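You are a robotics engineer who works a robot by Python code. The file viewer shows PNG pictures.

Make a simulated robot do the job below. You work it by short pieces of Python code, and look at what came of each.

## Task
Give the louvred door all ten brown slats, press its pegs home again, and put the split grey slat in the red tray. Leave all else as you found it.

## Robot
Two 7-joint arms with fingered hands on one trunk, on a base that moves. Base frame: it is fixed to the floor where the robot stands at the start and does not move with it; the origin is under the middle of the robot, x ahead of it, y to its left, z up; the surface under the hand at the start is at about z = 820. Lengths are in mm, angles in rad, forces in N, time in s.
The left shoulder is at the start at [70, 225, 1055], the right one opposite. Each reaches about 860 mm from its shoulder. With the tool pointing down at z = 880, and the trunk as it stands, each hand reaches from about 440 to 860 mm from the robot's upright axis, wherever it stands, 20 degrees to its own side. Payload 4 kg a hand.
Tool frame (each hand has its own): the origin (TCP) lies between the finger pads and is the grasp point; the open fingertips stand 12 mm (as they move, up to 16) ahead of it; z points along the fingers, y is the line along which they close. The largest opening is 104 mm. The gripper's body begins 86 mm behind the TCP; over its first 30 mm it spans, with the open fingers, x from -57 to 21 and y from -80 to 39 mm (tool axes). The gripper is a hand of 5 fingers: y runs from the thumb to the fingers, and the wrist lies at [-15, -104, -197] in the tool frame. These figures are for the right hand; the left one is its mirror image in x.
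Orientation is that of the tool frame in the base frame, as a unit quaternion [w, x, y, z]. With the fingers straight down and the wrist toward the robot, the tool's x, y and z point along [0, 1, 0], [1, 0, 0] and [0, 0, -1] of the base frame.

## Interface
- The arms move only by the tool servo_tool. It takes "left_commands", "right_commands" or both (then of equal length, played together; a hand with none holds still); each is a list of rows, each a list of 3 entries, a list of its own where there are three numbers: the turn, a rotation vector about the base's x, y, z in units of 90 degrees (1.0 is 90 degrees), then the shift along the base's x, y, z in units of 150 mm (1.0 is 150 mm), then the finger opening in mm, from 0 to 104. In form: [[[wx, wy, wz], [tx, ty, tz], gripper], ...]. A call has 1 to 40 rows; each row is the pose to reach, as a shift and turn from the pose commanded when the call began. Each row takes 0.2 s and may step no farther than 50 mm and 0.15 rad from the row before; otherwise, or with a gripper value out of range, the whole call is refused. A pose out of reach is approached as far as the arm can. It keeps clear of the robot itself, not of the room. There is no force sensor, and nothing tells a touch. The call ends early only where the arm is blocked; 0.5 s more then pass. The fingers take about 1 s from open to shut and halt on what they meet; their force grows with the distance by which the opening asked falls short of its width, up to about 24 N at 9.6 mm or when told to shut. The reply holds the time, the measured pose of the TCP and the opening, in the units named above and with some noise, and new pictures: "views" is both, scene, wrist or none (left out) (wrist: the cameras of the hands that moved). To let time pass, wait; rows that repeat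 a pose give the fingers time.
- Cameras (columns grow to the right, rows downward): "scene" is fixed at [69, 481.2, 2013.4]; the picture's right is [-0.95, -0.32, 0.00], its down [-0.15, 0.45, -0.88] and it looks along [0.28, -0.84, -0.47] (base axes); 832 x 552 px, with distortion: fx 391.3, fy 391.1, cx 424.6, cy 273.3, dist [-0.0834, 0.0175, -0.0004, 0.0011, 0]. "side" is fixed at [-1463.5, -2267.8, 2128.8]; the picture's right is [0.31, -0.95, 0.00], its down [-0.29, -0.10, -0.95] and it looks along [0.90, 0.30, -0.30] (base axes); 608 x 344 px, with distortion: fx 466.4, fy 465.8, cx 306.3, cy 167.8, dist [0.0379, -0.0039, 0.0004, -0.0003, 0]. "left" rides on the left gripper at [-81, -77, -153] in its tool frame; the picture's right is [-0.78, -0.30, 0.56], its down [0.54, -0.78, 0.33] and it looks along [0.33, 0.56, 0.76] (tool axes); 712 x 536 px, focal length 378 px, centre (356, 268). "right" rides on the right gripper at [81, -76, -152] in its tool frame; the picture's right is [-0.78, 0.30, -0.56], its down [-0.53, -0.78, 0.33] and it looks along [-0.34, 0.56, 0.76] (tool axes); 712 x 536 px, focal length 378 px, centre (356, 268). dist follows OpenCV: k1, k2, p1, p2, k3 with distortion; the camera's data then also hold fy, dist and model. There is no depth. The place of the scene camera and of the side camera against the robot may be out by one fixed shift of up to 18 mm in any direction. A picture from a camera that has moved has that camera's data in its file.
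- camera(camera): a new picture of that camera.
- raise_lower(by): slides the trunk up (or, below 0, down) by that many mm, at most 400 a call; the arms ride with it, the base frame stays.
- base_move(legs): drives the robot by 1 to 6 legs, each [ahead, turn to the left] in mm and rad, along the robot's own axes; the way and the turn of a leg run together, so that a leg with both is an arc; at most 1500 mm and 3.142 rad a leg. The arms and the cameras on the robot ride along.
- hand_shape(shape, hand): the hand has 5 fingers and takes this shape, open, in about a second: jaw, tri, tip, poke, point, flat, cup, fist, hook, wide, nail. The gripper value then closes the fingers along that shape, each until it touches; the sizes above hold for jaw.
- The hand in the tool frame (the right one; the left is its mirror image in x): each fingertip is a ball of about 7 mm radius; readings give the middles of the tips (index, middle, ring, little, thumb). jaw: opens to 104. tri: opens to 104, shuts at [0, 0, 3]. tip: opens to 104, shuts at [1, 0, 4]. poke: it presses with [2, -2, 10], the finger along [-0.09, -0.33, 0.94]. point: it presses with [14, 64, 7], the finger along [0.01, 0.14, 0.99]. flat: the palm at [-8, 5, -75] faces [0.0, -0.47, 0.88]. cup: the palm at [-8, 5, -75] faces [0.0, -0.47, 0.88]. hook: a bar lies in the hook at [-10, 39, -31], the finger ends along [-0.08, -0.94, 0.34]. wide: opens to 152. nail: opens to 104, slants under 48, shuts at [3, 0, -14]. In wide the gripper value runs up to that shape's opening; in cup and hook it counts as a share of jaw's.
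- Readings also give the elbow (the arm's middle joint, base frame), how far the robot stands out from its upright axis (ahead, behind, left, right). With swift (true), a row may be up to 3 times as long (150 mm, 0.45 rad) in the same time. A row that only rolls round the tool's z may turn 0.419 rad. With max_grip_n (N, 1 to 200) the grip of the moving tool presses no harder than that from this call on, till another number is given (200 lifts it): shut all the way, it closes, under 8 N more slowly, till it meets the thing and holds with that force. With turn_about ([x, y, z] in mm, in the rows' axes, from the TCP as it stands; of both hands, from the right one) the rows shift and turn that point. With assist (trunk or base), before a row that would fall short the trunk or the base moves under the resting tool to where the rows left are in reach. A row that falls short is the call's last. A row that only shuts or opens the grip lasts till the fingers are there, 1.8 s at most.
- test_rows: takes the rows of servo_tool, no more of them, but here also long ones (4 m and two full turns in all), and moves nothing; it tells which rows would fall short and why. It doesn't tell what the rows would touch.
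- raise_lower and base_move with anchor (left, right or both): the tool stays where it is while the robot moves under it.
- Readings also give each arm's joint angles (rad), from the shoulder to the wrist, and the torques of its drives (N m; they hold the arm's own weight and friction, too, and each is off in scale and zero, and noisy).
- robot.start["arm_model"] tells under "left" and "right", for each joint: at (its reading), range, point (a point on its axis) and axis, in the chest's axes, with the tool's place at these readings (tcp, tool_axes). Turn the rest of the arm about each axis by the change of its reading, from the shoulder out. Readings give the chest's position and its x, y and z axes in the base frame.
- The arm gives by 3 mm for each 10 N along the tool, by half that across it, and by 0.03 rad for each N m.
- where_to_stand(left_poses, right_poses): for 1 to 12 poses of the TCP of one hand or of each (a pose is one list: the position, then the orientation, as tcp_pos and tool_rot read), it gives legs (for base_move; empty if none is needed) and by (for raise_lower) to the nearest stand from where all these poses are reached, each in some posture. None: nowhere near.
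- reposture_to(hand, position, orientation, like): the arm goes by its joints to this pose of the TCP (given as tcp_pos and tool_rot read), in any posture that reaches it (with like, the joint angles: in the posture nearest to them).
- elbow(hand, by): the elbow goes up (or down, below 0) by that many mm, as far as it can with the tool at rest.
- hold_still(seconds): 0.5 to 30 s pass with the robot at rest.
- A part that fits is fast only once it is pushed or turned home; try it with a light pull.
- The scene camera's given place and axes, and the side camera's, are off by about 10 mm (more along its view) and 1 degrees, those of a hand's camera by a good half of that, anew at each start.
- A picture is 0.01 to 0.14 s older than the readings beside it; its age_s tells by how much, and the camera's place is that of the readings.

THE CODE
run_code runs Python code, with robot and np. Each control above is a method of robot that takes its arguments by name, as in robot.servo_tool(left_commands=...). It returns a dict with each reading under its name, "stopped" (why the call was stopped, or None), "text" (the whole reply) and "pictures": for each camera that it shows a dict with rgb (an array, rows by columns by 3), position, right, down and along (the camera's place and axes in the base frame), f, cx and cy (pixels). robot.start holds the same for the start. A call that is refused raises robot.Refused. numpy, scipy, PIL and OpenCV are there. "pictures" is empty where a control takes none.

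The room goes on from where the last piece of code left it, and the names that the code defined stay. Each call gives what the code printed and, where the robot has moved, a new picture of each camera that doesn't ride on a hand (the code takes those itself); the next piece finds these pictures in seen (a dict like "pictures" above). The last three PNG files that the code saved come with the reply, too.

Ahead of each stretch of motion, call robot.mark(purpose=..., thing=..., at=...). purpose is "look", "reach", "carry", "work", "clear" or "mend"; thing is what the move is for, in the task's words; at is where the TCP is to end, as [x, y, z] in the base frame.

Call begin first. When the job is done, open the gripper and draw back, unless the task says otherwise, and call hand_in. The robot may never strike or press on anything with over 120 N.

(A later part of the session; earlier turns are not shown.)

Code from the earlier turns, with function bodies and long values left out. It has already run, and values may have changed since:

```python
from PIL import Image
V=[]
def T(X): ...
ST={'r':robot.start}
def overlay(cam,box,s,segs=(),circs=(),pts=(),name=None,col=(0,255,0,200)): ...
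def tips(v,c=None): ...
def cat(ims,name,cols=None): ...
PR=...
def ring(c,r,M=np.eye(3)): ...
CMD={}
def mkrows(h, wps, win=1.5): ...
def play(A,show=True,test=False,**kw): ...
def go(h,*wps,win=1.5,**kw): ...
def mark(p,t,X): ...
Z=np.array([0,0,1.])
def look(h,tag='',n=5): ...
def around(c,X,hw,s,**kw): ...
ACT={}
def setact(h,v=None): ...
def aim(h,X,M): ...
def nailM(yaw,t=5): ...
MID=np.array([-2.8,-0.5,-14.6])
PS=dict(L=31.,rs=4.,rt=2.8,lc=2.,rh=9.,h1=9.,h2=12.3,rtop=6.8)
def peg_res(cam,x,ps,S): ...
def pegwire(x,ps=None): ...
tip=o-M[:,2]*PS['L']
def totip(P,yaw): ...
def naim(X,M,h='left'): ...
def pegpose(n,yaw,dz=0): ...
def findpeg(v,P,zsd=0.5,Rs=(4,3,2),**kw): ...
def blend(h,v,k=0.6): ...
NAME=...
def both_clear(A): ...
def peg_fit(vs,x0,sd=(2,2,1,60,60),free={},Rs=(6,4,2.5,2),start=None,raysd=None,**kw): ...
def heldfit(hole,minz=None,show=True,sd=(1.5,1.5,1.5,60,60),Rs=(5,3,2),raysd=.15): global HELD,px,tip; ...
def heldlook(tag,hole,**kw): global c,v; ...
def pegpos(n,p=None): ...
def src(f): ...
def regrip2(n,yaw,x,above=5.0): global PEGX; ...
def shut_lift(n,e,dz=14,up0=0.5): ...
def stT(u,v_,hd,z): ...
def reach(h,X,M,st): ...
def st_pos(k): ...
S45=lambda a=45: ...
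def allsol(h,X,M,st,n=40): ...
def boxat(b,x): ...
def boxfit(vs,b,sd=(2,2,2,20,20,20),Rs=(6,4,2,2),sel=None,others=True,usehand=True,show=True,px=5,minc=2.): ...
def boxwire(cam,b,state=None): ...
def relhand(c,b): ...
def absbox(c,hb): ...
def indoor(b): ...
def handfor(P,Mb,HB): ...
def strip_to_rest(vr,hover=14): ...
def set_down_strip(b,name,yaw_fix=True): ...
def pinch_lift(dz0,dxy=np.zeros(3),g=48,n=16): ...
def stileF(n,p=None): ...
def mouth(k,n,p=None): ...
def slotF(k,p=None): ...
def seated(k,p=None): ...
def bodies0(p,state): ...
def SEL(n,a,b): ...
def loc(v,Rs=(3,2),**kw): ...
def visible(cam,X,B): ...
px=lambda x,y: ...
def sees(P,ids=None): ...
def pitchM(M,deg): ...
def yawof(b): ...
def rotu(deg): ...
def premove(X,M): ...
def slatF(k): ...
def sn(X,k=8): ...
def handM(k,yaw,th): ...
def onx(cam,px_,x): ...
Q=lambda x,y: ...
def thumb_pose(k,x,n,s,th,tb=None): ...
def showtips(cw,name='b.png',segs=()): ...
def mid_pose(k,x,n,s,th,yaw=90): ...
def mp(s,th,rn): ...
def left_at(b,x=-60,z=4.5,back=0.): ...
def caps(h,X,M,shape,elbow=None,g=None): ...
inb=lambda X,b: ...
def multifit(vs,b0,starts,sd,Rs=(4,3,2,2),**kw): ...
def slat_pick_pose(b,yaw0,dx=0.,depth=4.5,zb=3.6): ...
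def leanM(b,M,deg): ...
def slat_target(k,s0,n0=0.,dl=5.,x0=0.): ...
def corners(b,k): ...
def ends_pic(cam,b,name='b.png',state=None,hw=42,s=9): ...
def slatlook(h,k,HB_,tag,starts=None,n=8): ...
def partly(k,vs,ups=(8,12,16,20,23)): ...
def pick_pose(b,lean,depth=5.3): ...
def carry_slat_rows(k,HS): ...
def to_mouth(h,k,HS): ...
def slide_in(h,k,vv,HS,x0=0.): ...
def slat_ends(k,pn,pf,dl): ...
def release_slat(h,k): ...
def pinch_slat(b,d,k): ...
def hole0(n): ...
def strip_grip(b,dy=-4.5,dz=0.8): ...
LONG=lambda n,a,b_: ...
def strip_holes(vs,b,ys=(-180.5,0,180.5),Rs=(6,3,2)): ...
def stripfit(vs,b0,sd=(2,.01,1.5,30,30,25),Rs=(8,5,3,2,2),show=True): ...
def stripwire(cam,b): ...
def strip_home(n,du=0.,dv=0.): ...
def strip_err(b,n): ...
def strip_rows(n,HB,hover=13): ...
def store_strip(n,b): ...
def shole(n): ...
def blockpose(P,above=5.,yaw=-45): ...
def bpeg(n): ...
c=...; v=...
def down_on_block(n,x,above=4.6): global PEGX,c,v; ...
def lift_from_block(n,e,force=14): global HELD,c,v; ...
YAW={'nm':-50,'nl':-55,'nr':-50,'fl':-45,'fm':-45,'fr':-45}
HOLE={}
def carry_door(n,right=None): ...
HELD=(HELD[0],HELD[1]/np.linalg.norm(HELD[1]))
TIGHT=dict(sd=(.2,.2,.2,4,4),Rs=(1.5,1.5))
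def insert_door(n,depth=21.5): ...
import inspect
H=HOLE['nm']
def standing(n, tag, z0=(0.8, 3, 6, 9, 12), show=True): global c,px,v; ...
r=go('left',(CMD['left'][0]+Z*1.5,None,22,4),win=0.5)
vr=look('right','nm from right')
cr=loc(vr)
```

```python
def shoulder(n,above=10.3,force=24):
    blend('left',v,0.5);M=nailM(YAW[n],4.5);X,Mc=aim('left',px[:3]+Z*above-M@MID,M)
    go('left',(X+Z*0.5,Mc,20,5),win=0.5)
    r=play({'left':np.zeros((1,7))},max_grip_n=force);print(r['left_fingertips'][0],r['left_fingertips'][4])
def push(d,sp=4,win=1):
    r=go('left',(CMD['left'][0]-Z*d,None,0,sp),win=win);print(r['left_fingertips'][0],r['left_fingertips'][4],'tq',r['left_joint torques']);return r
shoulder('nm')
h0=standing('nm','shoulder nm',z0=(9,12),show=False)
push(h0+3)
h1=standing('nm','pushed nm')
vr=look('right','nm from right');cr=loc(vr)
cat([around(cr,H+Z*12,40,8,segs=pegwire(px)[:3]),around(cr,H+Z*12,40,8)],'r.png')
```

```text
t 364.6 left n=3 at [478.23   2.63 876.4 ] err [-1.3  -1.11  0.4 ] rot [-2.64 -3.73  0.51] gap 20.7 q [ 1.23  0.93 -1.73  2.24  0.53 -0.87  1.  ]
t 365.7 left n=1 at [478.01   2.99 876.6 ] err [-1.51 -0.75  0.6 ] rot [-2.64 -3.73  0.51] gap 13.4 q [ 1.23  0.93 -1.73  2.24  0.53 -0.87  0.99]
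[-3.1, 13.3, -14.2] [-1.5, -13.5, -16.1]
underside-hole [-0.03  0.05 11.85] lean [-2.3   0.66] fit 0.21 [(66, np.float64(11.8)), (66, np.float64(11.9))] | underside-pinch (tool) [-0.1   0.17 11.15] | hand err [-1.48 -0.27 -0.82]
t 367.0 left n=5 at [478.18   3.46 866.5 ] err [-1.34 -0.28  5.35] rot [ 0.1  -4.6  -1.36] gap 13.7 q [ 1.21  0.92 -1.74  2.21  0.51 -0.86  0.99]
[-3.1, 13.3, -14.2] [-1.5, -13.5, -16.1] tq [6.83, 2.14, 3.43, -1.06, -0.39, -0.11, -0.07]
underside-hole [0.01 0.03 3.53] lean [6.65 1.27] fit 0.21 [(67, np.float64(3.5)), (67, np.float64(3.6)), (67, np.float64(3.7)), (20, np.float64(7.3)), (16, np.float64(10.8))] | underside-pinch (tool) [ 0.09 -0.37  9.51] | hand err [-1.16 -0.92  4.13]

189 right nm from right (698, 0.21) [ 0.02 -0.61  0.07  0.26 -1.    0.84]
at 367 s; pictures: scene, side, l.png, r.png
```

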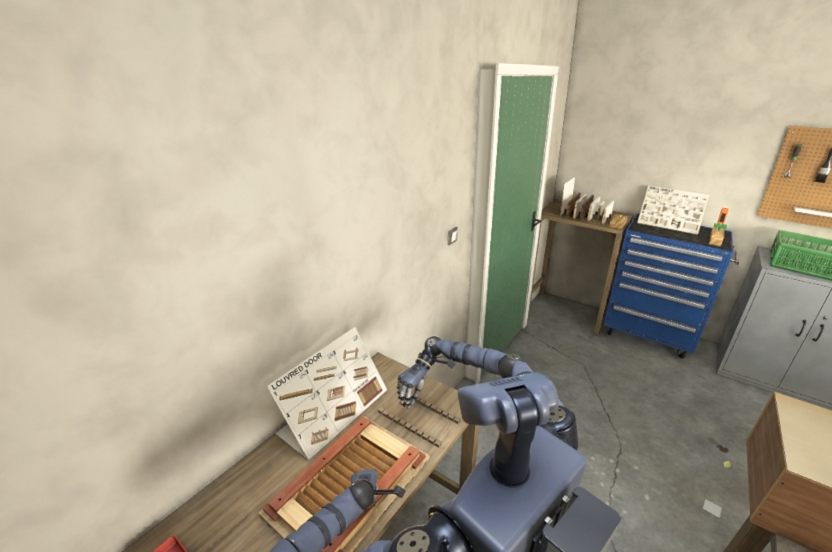

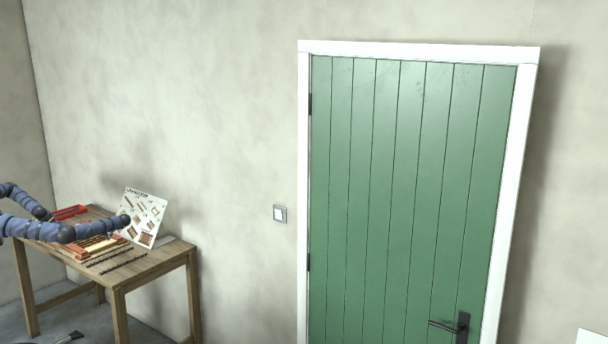

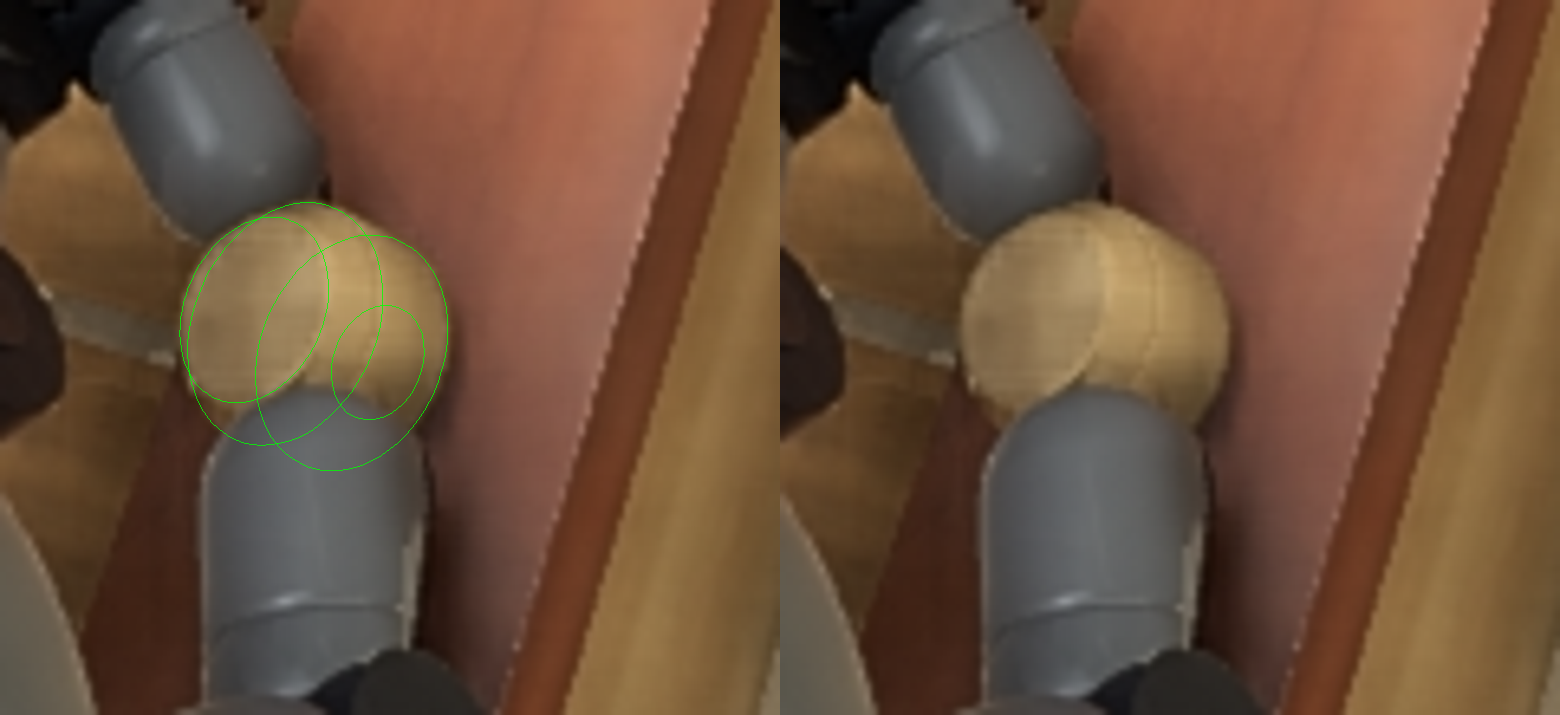

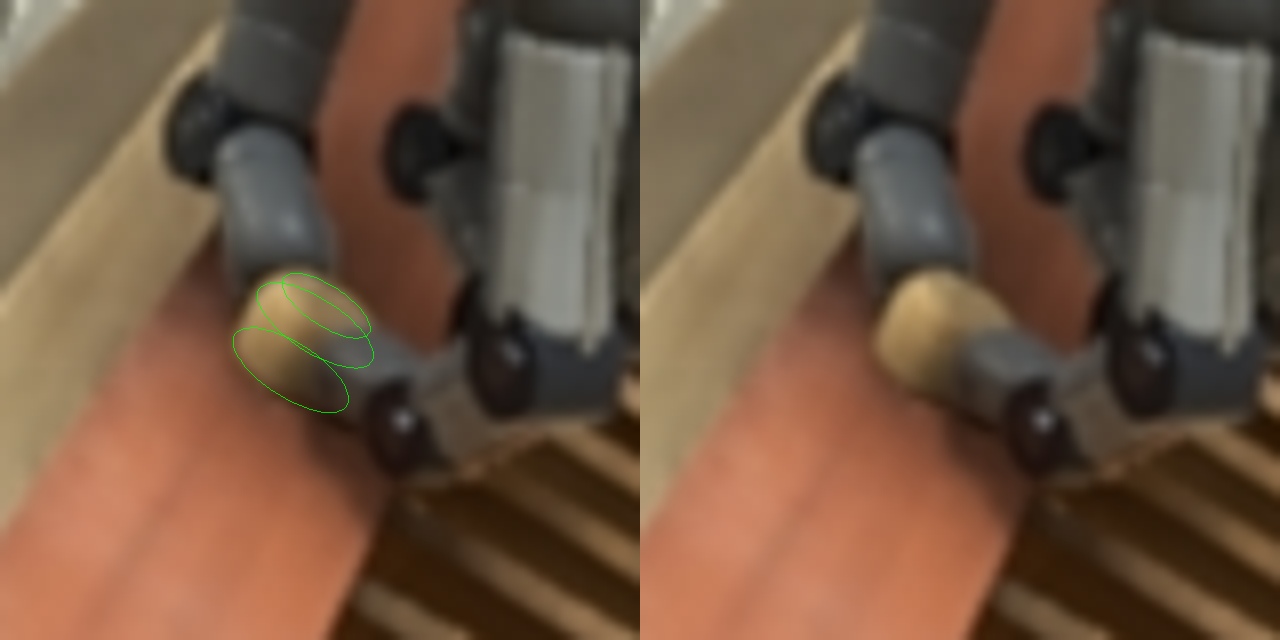

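```python
push(10,sp=3.5)
h1=standing('nm','pushed nm 2',z0=(0.5,2,4))
vr=look('right','nm from right');cr=loc(vr)
cat([around(cr,H+Z*12,40,8,segs=pegwire(px)[:3]),around(cr,H+Z*12,40,8)],'r.png')
```

```text
t 368.0 left n=4 at [478.49   3.13 862.7 ] err [-1.03 -0.61 11.55] rot [-6.93 -8.41 -1.42] gap 15.1 q [ 1.19  0.92 -1.73  2.2   0.49 -0.85  1.  ]
[-3.8, 14.3, -14.7] [-3.0, -13.0, -17.1] tq [3.87, 1.4, 0.98, -4.25, 0.2, -0.43, -0.09]
underside-hole [0.15 0.09 1.07] lean [9.83 9.13] fit 0.24 [(58, np.float64(1.0)), (58, np.float64(1.1)), (58, np.float64(1.1))] | underside-pinch (tool) [-0.04 -0.16  8.56] | hand err [-0.97 -0.72 10.72]

191 right nm from right (699, 0.22) [-0.49  0.2   0.18  0.26 -0.16  1.41]
at 368 s; pictures: scene, side, l.png, r.png
```

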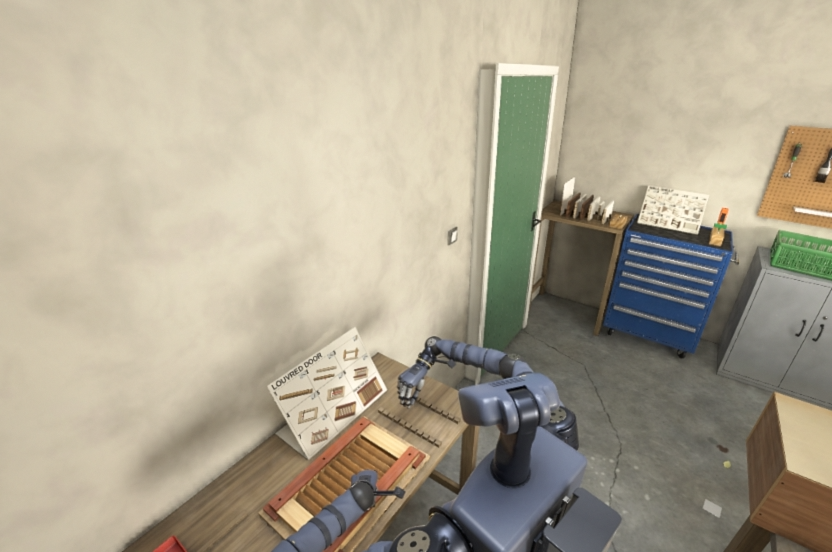

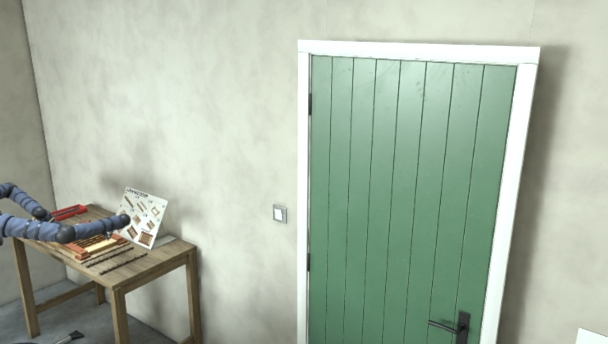

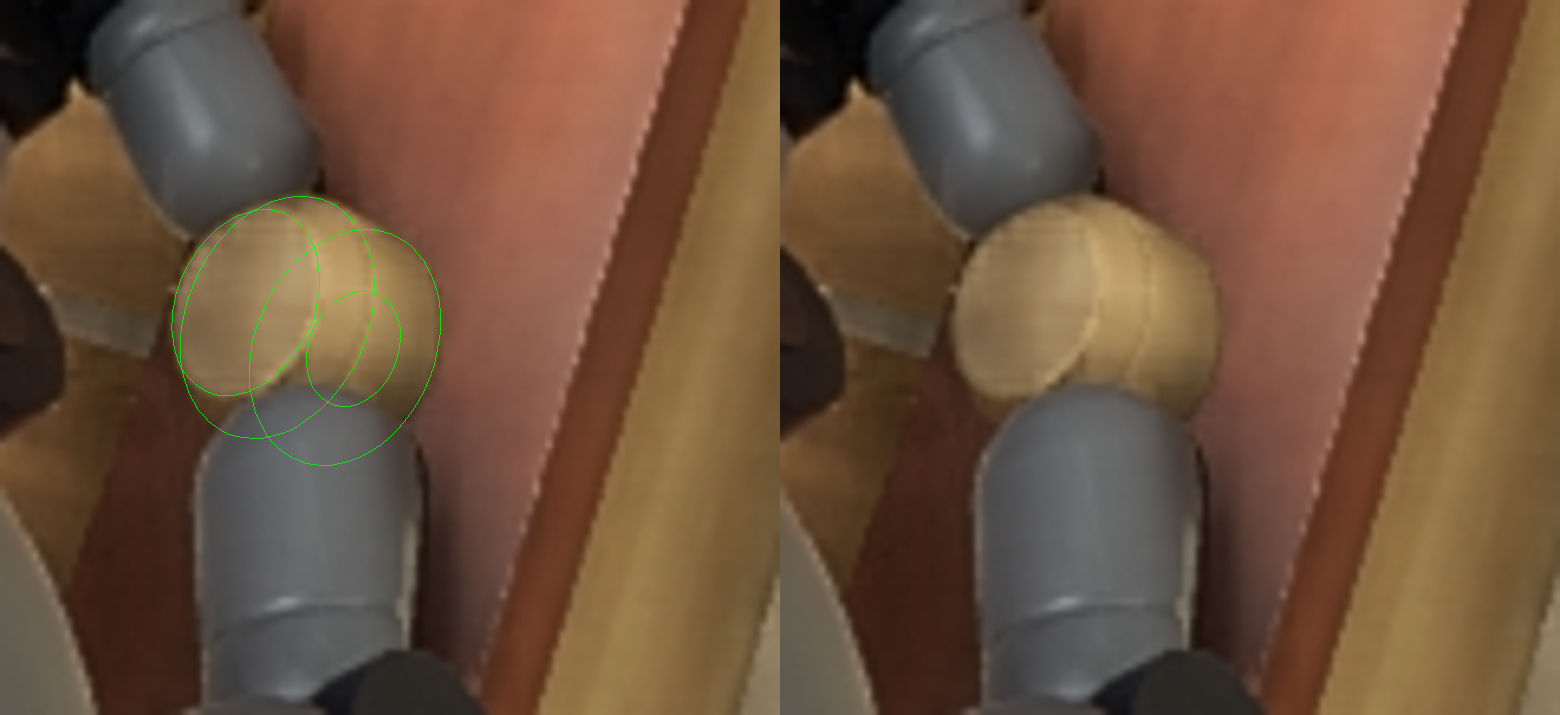

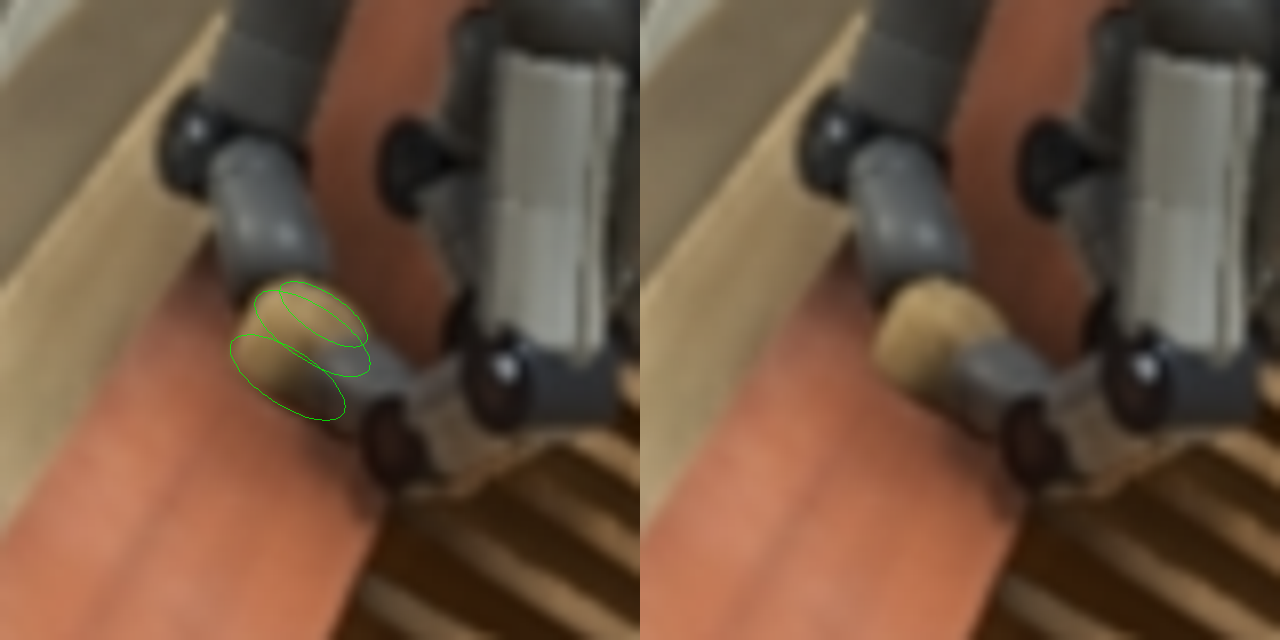

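```python
print([(w['id'],w['cam'],w['tag']) for w in V[74:90]])
ims=[]
for i,n in [(10,'fr'),(13,'fr'),(21,'fr'),(44,'nr'),(45,'nr'),(51,'fm'),(52,'fm'),(62,'fl'),(63,'fl'),(71,'nl'),(72,'nl')]+[(w['id'],'nm') for w in V[74:90] if w['tag'] in('over nm','down nm') and w['cam']=='left']:
    w=V[i];P=pegpos(n);o=[]
    for d0 in(0,1,2):
        x,ps,sdv,med,SS=peg_fit([w],np.r_[P+Z*d0,0,0],sd=(.3,.3,2,15,15),Rs=(4,3,2),minz=P[2]+.5);o.append(round(x[2]-P[2],2))
    print(i,w['tag'],o,T(x[:3]-P),x[3:],round(med,2),'dp' in w)
```

```text
[(74, 'left', 'pull nl'), (75, 'left', 'down nl'), (76, 'left', 'pull nl'), (77, 'left', 'over h21'), (78, 'left', 'near h21'), (79, 'left', 'in h21'), (80, 'left', 'over nm'), (81, 'left', 'down nm'), (82, 'left', 'pull nm'), (83, 'left', 'down nm'), (84, 'left', 'pull nm'), (85, 'right', 'see left nail hand'), (86, 'left', 'over h31'), (87, 'left', 'near h31'), (88, 'left', 'in h31'), (89, 'left', 'over fs')]
10 at fr [np.float64(0.3), np.float64(0.34), np.float64(0.37)] [-0.01 -0.47  0.37] [4.05 1.72] 0.19 True
13 at fr tilt [np.float64(0.95), np.float64(0.99), np.float64(1.04)] [ 0.09 -0.72  1.04] [9.16 0.1 ] 0.25 True
21 nail down [np.float64(0.46), np.float64(0.55), np.float64(0.56)] [-0.1  -0.45  0.56] [ 5.24 -5.56] 0.18 True
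44 over nr [np.float64(2.81), np.float64(2.85), np.float64(2.88)] [0.76 0.74 2.88] [-10.63  16.47] 0.21 True
45 down nr [np.float64(1.6), np.float64(1.62), np.float64(1.64)] [-0.16  0.34  1.64] [-13.18  -5.13] 0.18 True
51 over fm [np.float64(0.75), np.float64(0.79), np.float64(0.82)] [-0.08  0.41  0.82] [ -5.14 -22.6 ] 0.17 True
52 down fm [np.float64(0.85), np.float64(0.87), np.float64(0.9)] [-0.12  0.44  0.9 ] [-5.55 -6.56] 0.23 True
62 over fl [np.float64(0.61), np.float64(0.64), np.float64(0.67)] [-0.13  0.58  0.67] [-8.44 17.85] 0.22 True
63 down fl [np.float64(0.84), np.float64(0.87), np.float64(0.89)] [-0.25  0.65  0.89] [-15.45   2.87] 0.25 True
71 over nl [np.float64(1.96), np.float64(1.99), np.float64(2.02)] [-0.04 -0.03  2.02] [-16.35  15.69] 0.18 True
72 down nl [np.float64(2.07), np.float64(2.09), np.float64(2.11)] [-0.13  0.08  2.11] [-9.64 -3.33] 0.16 True
80 over nm [np.float64(2.67), np.float64(2.71), np.float64(2.74)] [0.42 0.4  2.74] [-11.05 -17.98] 0.24 True
81 down nm [np.float64(2.52), np.float64(2.54), np.float64(2.56)] [0.16 0.47 2.56] [-8.15 -0.3 ] 0.24 True
83 down nm [np.float64(-0.19), np.float64(2.61), np.float64(4.69)] [0.14 0.18 4.69] [  0.62 -12.61] 0.15 True
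at 368 s; pictures: none, as the robot has not moved
```

```python
print({k:round(float(x),2) for k,x in PR.items()})
for i,n in [(10,'fr'),(13,'fr'),(21,'fr'),(44,'nr'),(45,'nr'),(51,'fm'),(52,'fm'),(62,'fl'),(63,'fl'),(71,'nl'),(72,'nl'),(80,'nm'),(81,'nm')]:
    w=V[i];P=pegpos(n);o=[];d0_=w['dp'].copy()
    try: loc(w,Rs=(4,3,2),verbose=False)
    except Exception as ex: print('err',ex)
    for d0 in(0,1,2):
        x,ps,sdv,med,SS=peg_fit([w],np.r_[P+Z*d0,0,0],sd=(.3,.3,2,15,15),Rs=(4,3,2),minz=P[2]+.5);o.append(round(float(x[2]-P[2]),2))
    print(i,w['tag'],o,T(x[:3]-P),x[3:],round(med,2),d0_,w['dp'],w.get('state'))
```

```text
{'cu': 586.99, 'cv': 2.19, 'dth': 0.18, 'zt': 859.32, 'ts': 7.44, 'hd': 27.37, 'hin': 90.18, 'hout': 130.19, 'hl': 209.41, 'rin': 151.93, 'rout': 209.67, 'sp': 28.97, 's0': 1.65, 'sa': 43.97, 'sw': 29.32, 'st': 5.13, 'sz': -0.42, 'sl': 198.0, 'pv': 180.5, 'pu': 110.22, 'ph': 12.0, 'pr0': 10.0, 'pr1': 8.0, 'nsu': -1.26, 'nsv': 0.07, 'nsa': -6.14, 'fsu': -0.07, 'fsv': -0.42, 'fsa': -6.32, 'sw2': 40.19, 'tz': 820.44, 'bu': 510.27, 'bv': 501.96, 'bz': 843.24, 'bth': -7.09, 'bhu': 64.98, 'bhv': 44.98, 'r1u': 516.74, 'r2u': 776.4, 'rv': 349.49, 'rhl': 86.14, 'rw': 7.68, 'rz': 831.05, 'ju': 586.39, 'jv': 1.91, 'jhu': 154.87, 'jhv': 239.46, 'jz': 830.05, 'jth': -5.87, 'fu': -0.22, 'fv': -0.81, 'fa': -5.29, 'nu': -1.0, 'nv': -0.34, 'na': -5.72, 'Lu': 0.0, 'Lv': -0.57, 'La': -2.17, 'Ru': 0.0, 'Rv': -0.18, 'Ra': -0.48, 'gy': -10.65, 'gw': 8.07, 'gd': 9.86, 'ga': 45.18, 'su1': 0.0, 'su2': 0.0, 'su3': 0.0, 'su4': 0.0, 'su5': 0.0, 'su6': 0.0, 'su7': 0.0, 'su8': 0.0, 'su9': 0.0, 'su10': 0.0}
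10 at fr [0.81, 0.84, 0.87] [ 0.08 -0.69  0.87] [0.04 1.96] 0.19 [0.04 0.16 0.1  0.08 0.12 0.57] [ 0.34 -0.1   0.27 -0.28  0.21  0.7 ] {2, 3, 5, 6, 7, 8, 9, 10, 'fs', 'ns'}
13 at fr tilt [1.25, 1.3, 1.34] [ 0.15 -0.79  1.34] [9.49 0.37] 0.24 [-0.64  0.59 -0.05 -0.28  0.3   0.64] [-0.49  0.48  0.08 -0.83  0.41  0.89] {2, 3, 5, 6, 7, 8, 9, 10, 'fs', 'ns'}
21 nail down [1.23, 1.25, 1.28] [-0.18 -0.67  1.28] [ 8.5  -4.52] 0.2 [ 0.32 -0.29 -0.74 -0.38  0.    0.88] [ 0.32 -0.56 -0.14 -1.06  0.39  0.28] {2, 3, 5, 6, 7, 8, 9, 10, 'fs', 'ns'}
44 over nr [1.29, 1.32, 1.36] [0.06 0.17 1.36] [-11.    11.46] 0.19 [ 0.57 -1.05  0.21 -0.16  0.04  0.45] [-0.92 -0.69 -0.14 -0.25 -0.37 -0.46] {2, 3, 5, 6, 7, 8, 9, 10, 'fs', 'ns'}
45 down nr [1.18, 1.2, 1.22] [-0.36 -0.18  1.22] [-7.9  -7.07] 0.15 [-0.16 -0.86  0.04 -0.17 -0.09 -0.68] [-0.29 -1.61 -0.77  0.04  0.04 -0.85] {2, 3, 5, 6, 7, 8, 9, 10, 'fs', 'ns'}
51 over fm [0.74, 0.78, 0.81] [-0.1  -0.29  0.81] [ -2.42 -23.92] 0.15 [ 0.6  -0.25 -0.95  0.92 -0.85 -0.82] [ 0.54 -1.04 -1.25  0.88 -1.21  0.07] {2, 3, 5, 6, 7, 8, 9, 10, 'fs', 'ns'}
52 down fm [0.91, 0.93, 0.95] [-0.18 -0.32  0.95] [-0.79 -7.13] 0.23 [-0.23  0.03 -0.02  0.26 -0.68 -0.8 ] [-0.47 -0.75 -0.03 -0.29 -0.43 -0.19] {2, 3, 5, 6, 7, 8, 9, 10, 'fs', 'ns'}
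62 over fl [0.25, 0.28, 0.32] [0.   0.09 0.32] [-6.19 10.13] 0.18 [-0.22  0.58 -0.59  2.08 -0.71 -0.92] [-0.82  0.28 -0.42  1.92 -1.18 -0.  ] {2, 3, 5, 6, 7, 8, 9, 10, 'fs', 'ns'}
63 down fl [0.75, 0.77, 0.8] [-0.4   0.17  0.8 ] [-13.81   0.38] 0.27 [-0.14  0.28 -0.13  0.48  0.14 -0.7 ] [-0.68 -0.05  0.08  1.35 -0.75  0.37] {2, 3, 5, 6, 7, 8, 9, 10, 'fs', 'ns'}
71 over nl [1.39, 1.42, 1.45] [-0.22 -0.39  1.45] [-14.4  12.5] 0.19 [-0.11 -0.28  0.19  0.88  1.89  0.88] [-0.53 -0.52 -0.22 -0.08 -0.71 -0.89] {2, 3, 5, 6, 7, 8, 9, 10, 'fs', 'ns'}
72 down nl [1.64, 1.66, 1.68] [-0.25 -0.14  1.68] [-9.   -5.83] 0.17 [-0.66 -0.18 -0.    0.27  1.5   1.6 ] [-0.92 -0.32 -0.31 -0.54 -0.69 -0.27] {2, 3, 5, 6, 7, 8, 9, 10, 'fs', 'ns'}
80 over nm [1.23, 1.27, 1.28] [ 0.14 -0.25  1.28] [ -7.68 -25.4 ] 0.24 [ 0.11 -0.44 -0.26  0.1   2.92  1.6 ] [-0.75 -0.83 -1.29 -0.64 -1.92 -0.15] {2, 3, 5, 6, 7, 8, 9, 10, 'fs', 'ns'}
81 down nm [1.32, 1.34, 1.36] [-0.17 -0.21  1.36] [-5.58 -6.57] 0.25 [-0.1  -0.38  0.07 -0.11  2.9   1.72] [-0.9  -0.79 -0.74 -0.28 -1.6  -0.66] {2, 3, 5, 6, 7, 8, 9, 10, 'fs', 'ns'}
at 368 s; pictures: none, as the robot has not moved
```

```python
r=go('left',(CMD['left'][0]+Z*14.5,None,0,5),win=1);print(r['left_fingertips'][0],r['left_fingertips'][4],r['left_joint torques'])
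h1=standing('nm','tug nm',z0=(0.5,2,4))
```

```text
t 369.1 left n=4 at [478.82   3.44 863.5 ] err [-0.71 -0.3  -2.15] rot [ 0.76  2.58 -1.56] gap 12.7 q [ 1.2   0.92 -1.73  2.21  0.51 -0.87  0.99]
[-2.9, 12.7, -13.9] [-1.8, -13.2, -15.1] [10.58, 0.73, 6.89, 2.75, -0.84, 0.56, 0.02]
underside-hole [0.   0.3  1.18] lean [ 5.97 -9.97] fit 0.24 [(66, np.float64(1.1)), (66, np.float64(1.2)), (66, np.float64(1.2))] | underside-pinch (tool) [ 0.2  -0.62 10.42] | hand err [-1.15 -0.85 -1.82]
at 369 s; pictures: scene, side, l.png
```

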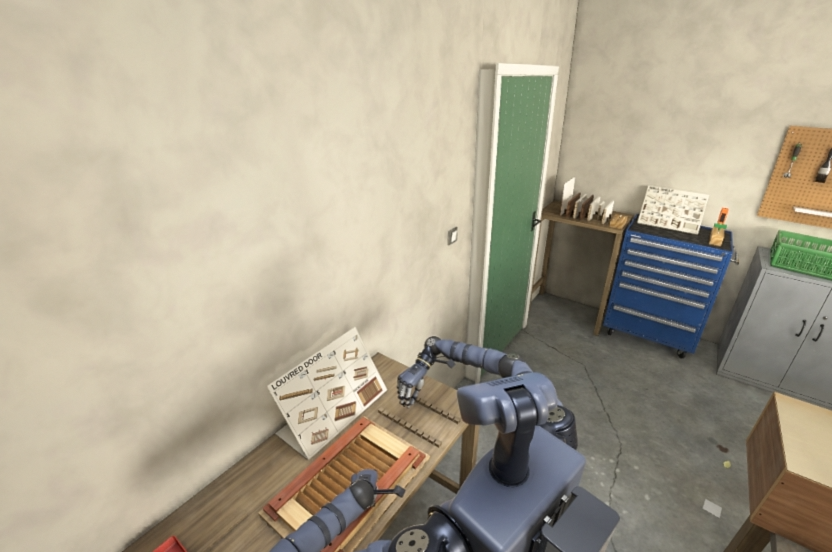

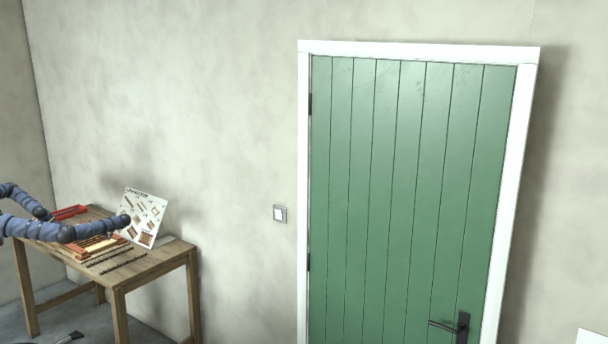

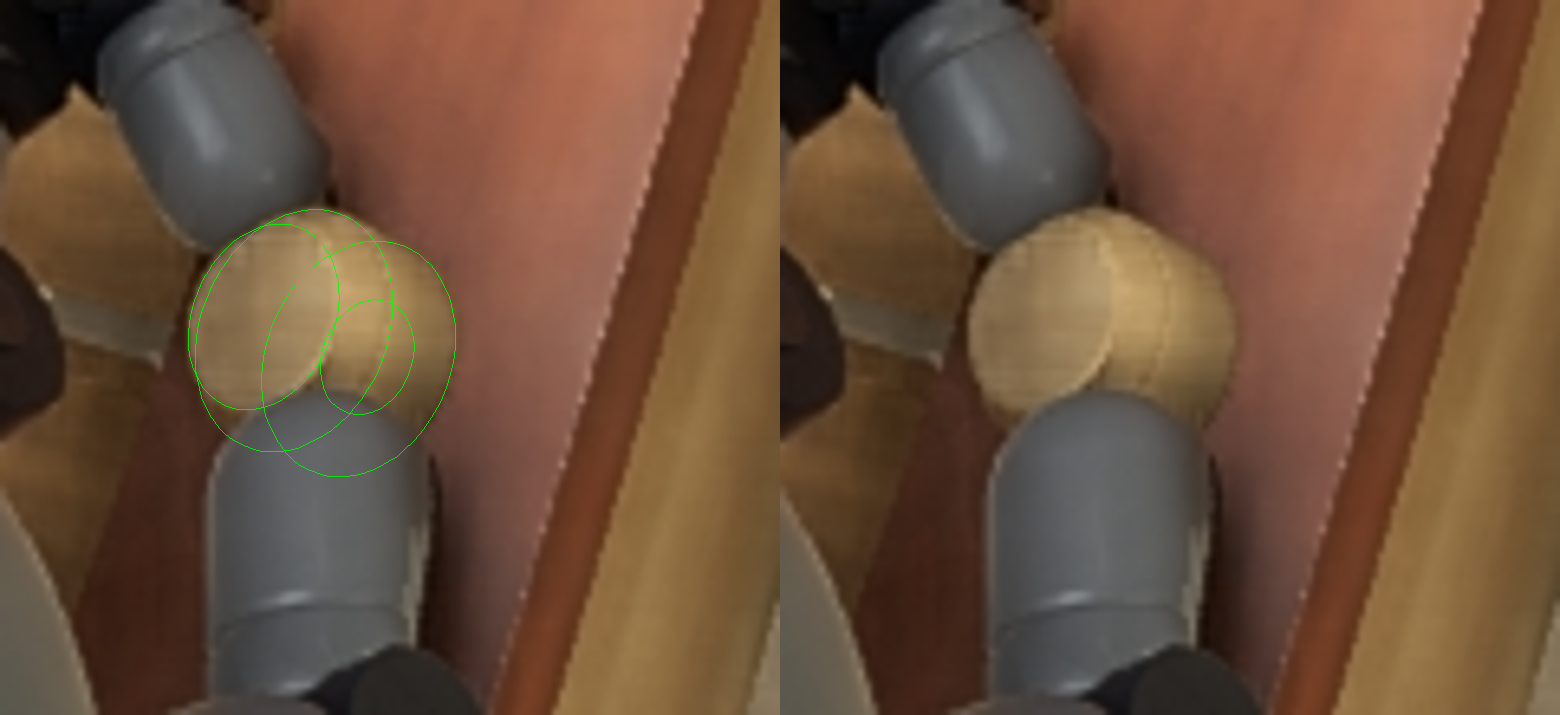

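```python
src=inspect.getsource(carry_door).replace("heldlook('near '+n,H);","heldlook('near '+n,H,**TIGHT);");exec(src)
def to_block(n,right=None):
    global v,c,PX
    X,M=naim(*blockpose(bpeg(n)));X=X+Z*24;X0=CMD['left'][0];d=X-X0;d[2]=0;d/=np.linalg.norm(d)
    mark('clear','pressed peg',X0+Z*20)
    go('left',(X0-Z*1.5,None,22,3),win=0.3,show=False)
    mark('reach',NAME[n],X-Z*24)
    A={'left':mkrows('left',[(X0+Z*14,None,24,10),(X0+Z*34,None,25,20),(np.r_[(X0+d*45)[:2],912],None,25,34),(np.r_[(X-d*40)[:2],905],M,25,44),(X+Z*12,None,25,26),(X,None,25,10)])}
    if right is not None: A['right']=right
    print('clear',both_clear(A));r=play(A,test=True)
    if 'every row' not in r['text']: return None
    play(A);v=look('left','over block '+n);c=loc(v)
    x=findpeg(v,bpeg(n),zsd=1.5,Rs=(6,4,3,2),minz=PR['bz']+1);overlay(c,(230,200,500,470),3,pegwire(x),tips(v),name='l.png');PX=x;return x
x=to_block('nl')
```

```text
clear 238.5
19 rows: every row is in reach
left fingertips at the last pose, as now bent (base frame): [[650.0, 335.0, 880.0], [647.0, 362.0, 915.0], [661.0, 373.0, 922.0], [670.0, 379.0, 929.0], [633.0, 368.0, 878.0]]
t 375.0 left n=19 at [514.16 524.34 865.5 ] err [ 0.01  0.06 -0.13] rot [-4.43 -4.67 -0.73] gap 24.4 q [ 1.62  1.76 -2.12  1.33  2.54 -0.87 -1.53]

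193 left over block nl (330, 0.14) [-0.62 -0.91  0.03  0.48  0.51 -0.91]
peg at [-1.45 -0.26  1.21] lean [-3.11  8.5 ] fit 0.23
at 375 s; pictures: scene, side, l.png
```

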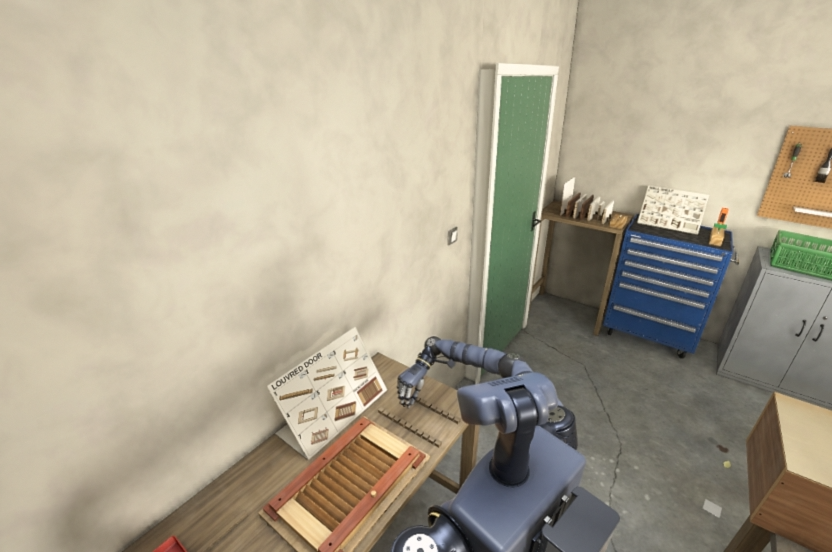

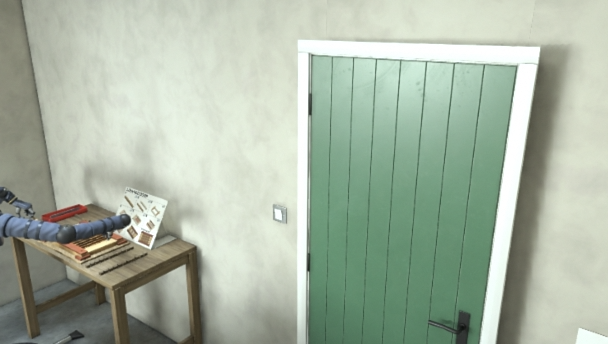

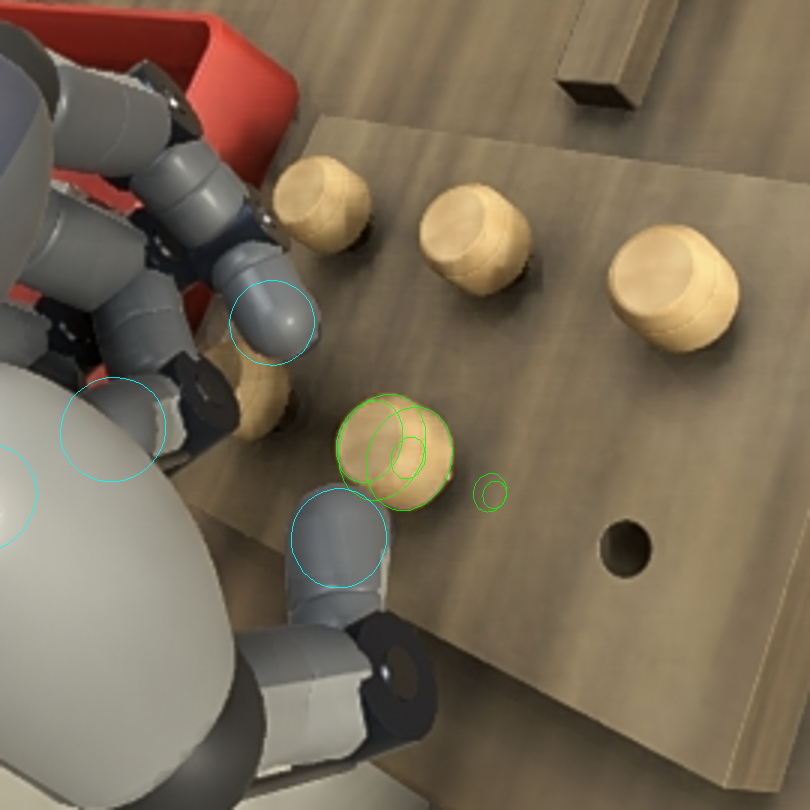

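```python
n='nl';e=down_on_block(n,x)
if np.abs(e[:2]).max()<2.5 and abs(e[2])<3.5: ok=lift_from_block(n,e);print(ok)
```

```text
t 376.3 left n=5 at [512.65 524.5  842.  ] err [-0.26  0.73 -1.02] rot [3.25 3.94 5.57] gap 23.4 q [ 1.62  1.72 -2.21  1.29  2.64 -0.81 -1.61]
peg at [ 0.24 -0.03 -0.31] lean [-0.49  2.17] fit 0.16
head off the pinch [-0.48  0.3  -1.98]
shift [ 0.07 -0.61  1.92]
t 379.3 left n=3 at [512.05 523.38 854.1 ] err [-0.93  0.22 -0.85] rot [4.32 2.16 3.7 ] gap 12.5 q [ 1.61  1.75 -2.15  1.32  2.57 -0.83 -1.55]
[-2.2, 13.4, -14.6] [-2.7, -13.3, -16.1]
risen [ 0.33  0.55 11.28] [ 6.47 26.5 ] fit 0.17 (array([ -1.76,  -0.9 , -10.34]), array([ 0.02,  0.09, -1.  ])) [77, 77, 77, 76]
True
at 379 s; pictures: scene, side, l.png
```

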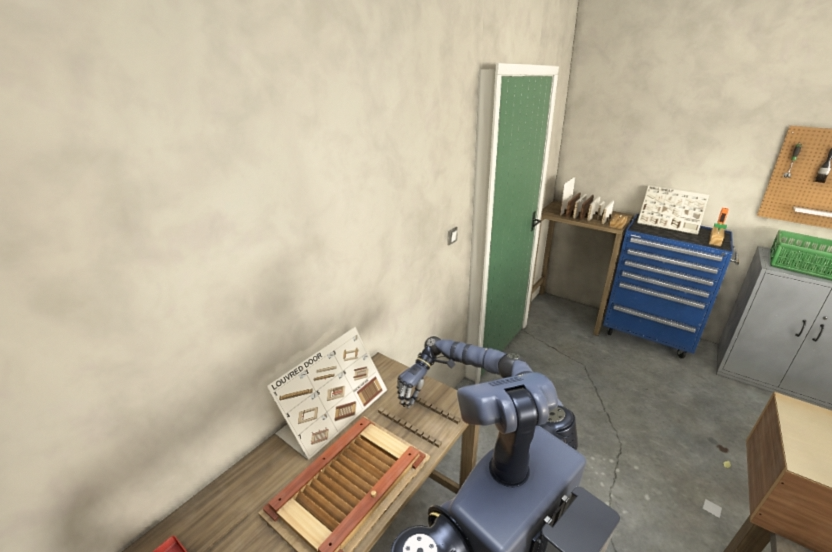

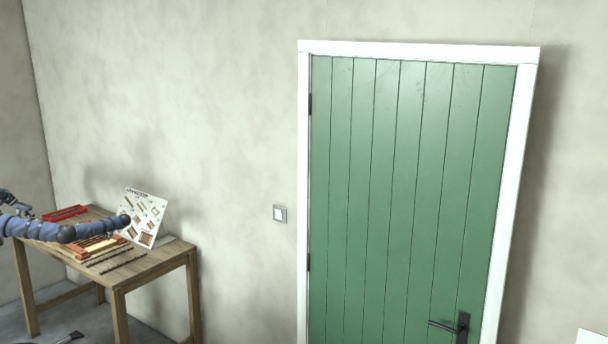

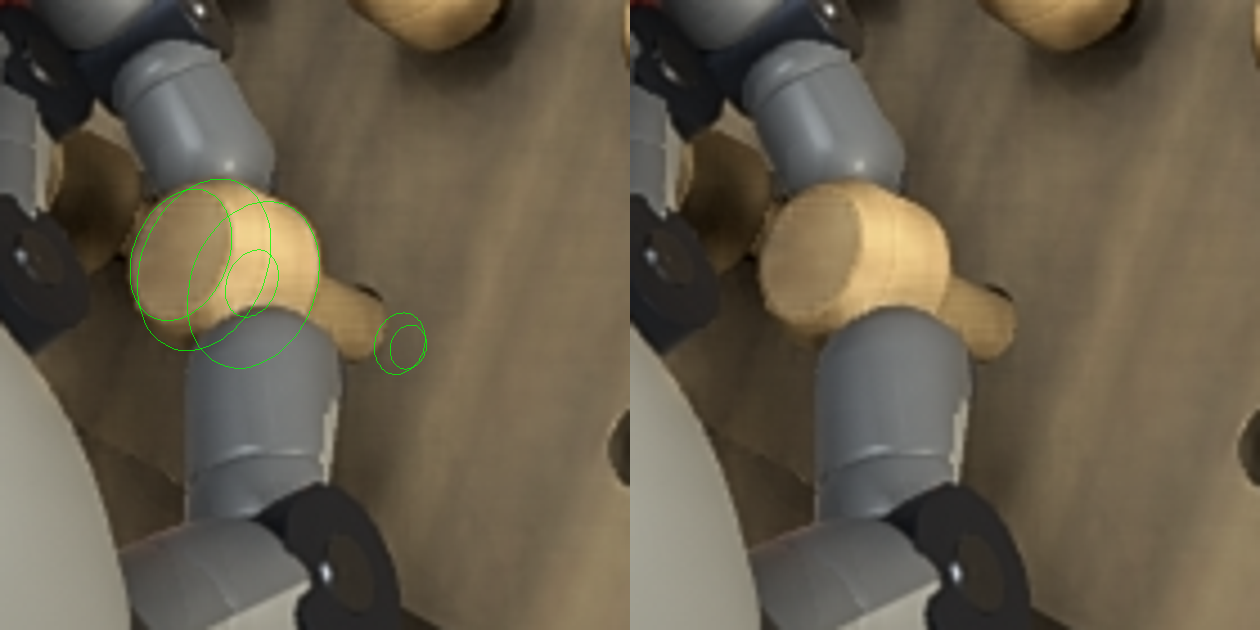

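```python
ok=carry_door(n);print(ok)
```

```text
clear 411.3
18 rows: every row is in reach
left fingertips at the last pose, as now bent (base frame): [[512.0, 24.0, 875.0], [516.0, 46.0, 918.0], [531.0, 53.0, 925.0], [542.0, 57.0, 930.0], [504.0, 49.0, 875.0]]
t 383.0 left n=17 at [478.25 182.81 895.3 ] err [-1.58 -1.06 -1.27] rot [-1.29  4.18  0.07] gap 12.5 q [ 1.25  1.55 -1.72  2.26  1.19 -0.49  0.07]
held [ -1.5   -0.84 -10.47] [0.015, 0.075, -0.997] lean [-13.39   0.14] fit 0.13 tip-hole [-0.15  0.11  9.66] dp [-0.21 -0.14  0.16  0.19  0.43 -0.1 ]
hole off the model [-0.04 -0.01  0.  ] r 4.38 fit 0.07
t 384.1 left n=3 at [479.42 182.75 887.8 ] err [-0.43 -0.87 -1.05] rot [-0.51 -4.67 -1.67] gap 12.5 q [ 1.24  1.53 -1.73  2.26  1.13 -0.49  0.11]
held [ -1.51  -0.87 -10.44] [0.015, 0.077, -0.997] lean [-0.26 -5.61] fit 0.13 tip-hole [-0.11 -0.72  2.2 ] dp [-1.55 -0.56 -0.11  0.06  0.99 -0.24]
True
at 384 s; pictures: scene, side, l.png
```

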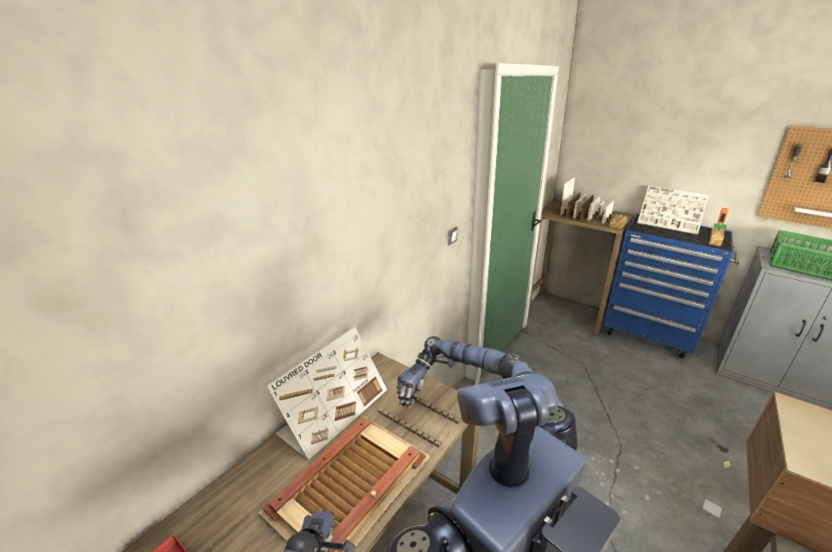

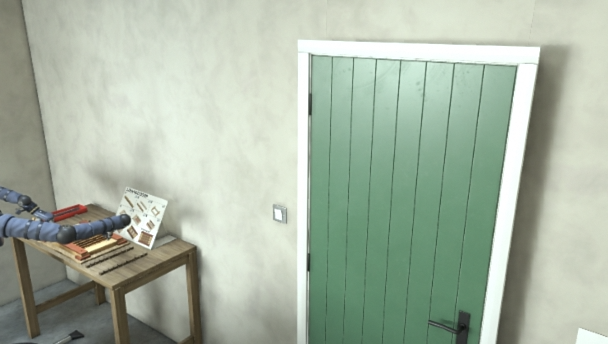

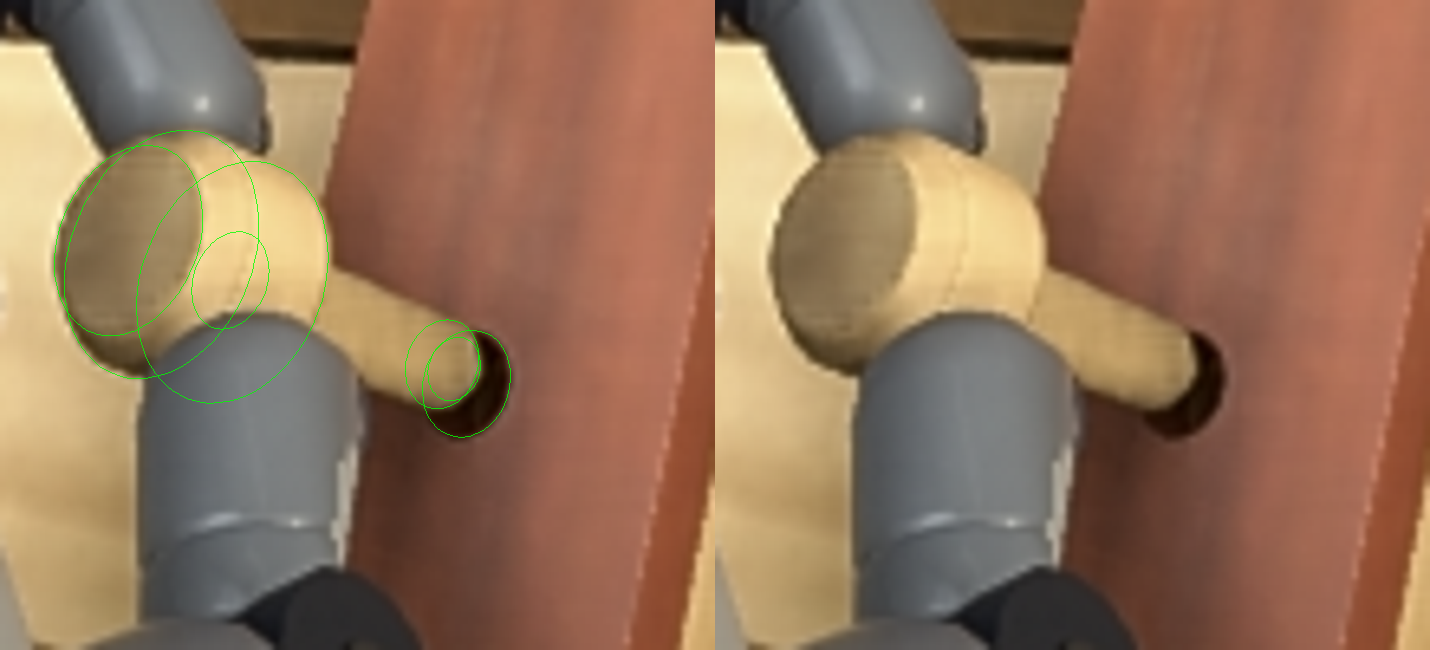

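```python
ok=insert_door(n,depth=21.5);print(ok,T(ACT['left'][0]),ST['r']['left_joint torques'])
```

```text
t 386.0 left n=7 at [479.02 183.36 867.8 ] err [-1.04 -1.    2.66] rot [ 0.92 -1.11 -1.04] gap 13.8 q [ 1.2   1.5  -1.75  2.22  1.09 -0.44  0.13]
held [ -1.15  -0.23 -11.06] [0.012, 0.057, -0.998] lean [-15.08  -5.06] fit 0.25 tip-hole [  0.98  -0.66 -17.7 ] dp [-0.41 -0.33 -0.    0.66  0.85 -0.76]
False [-1.15 -2.03  2.5 ] [4.2, 6.41, 3.84, -0.71, -0.2, -0.13, -0.1]
at 386 s; pictures: scene, side, l.png
```

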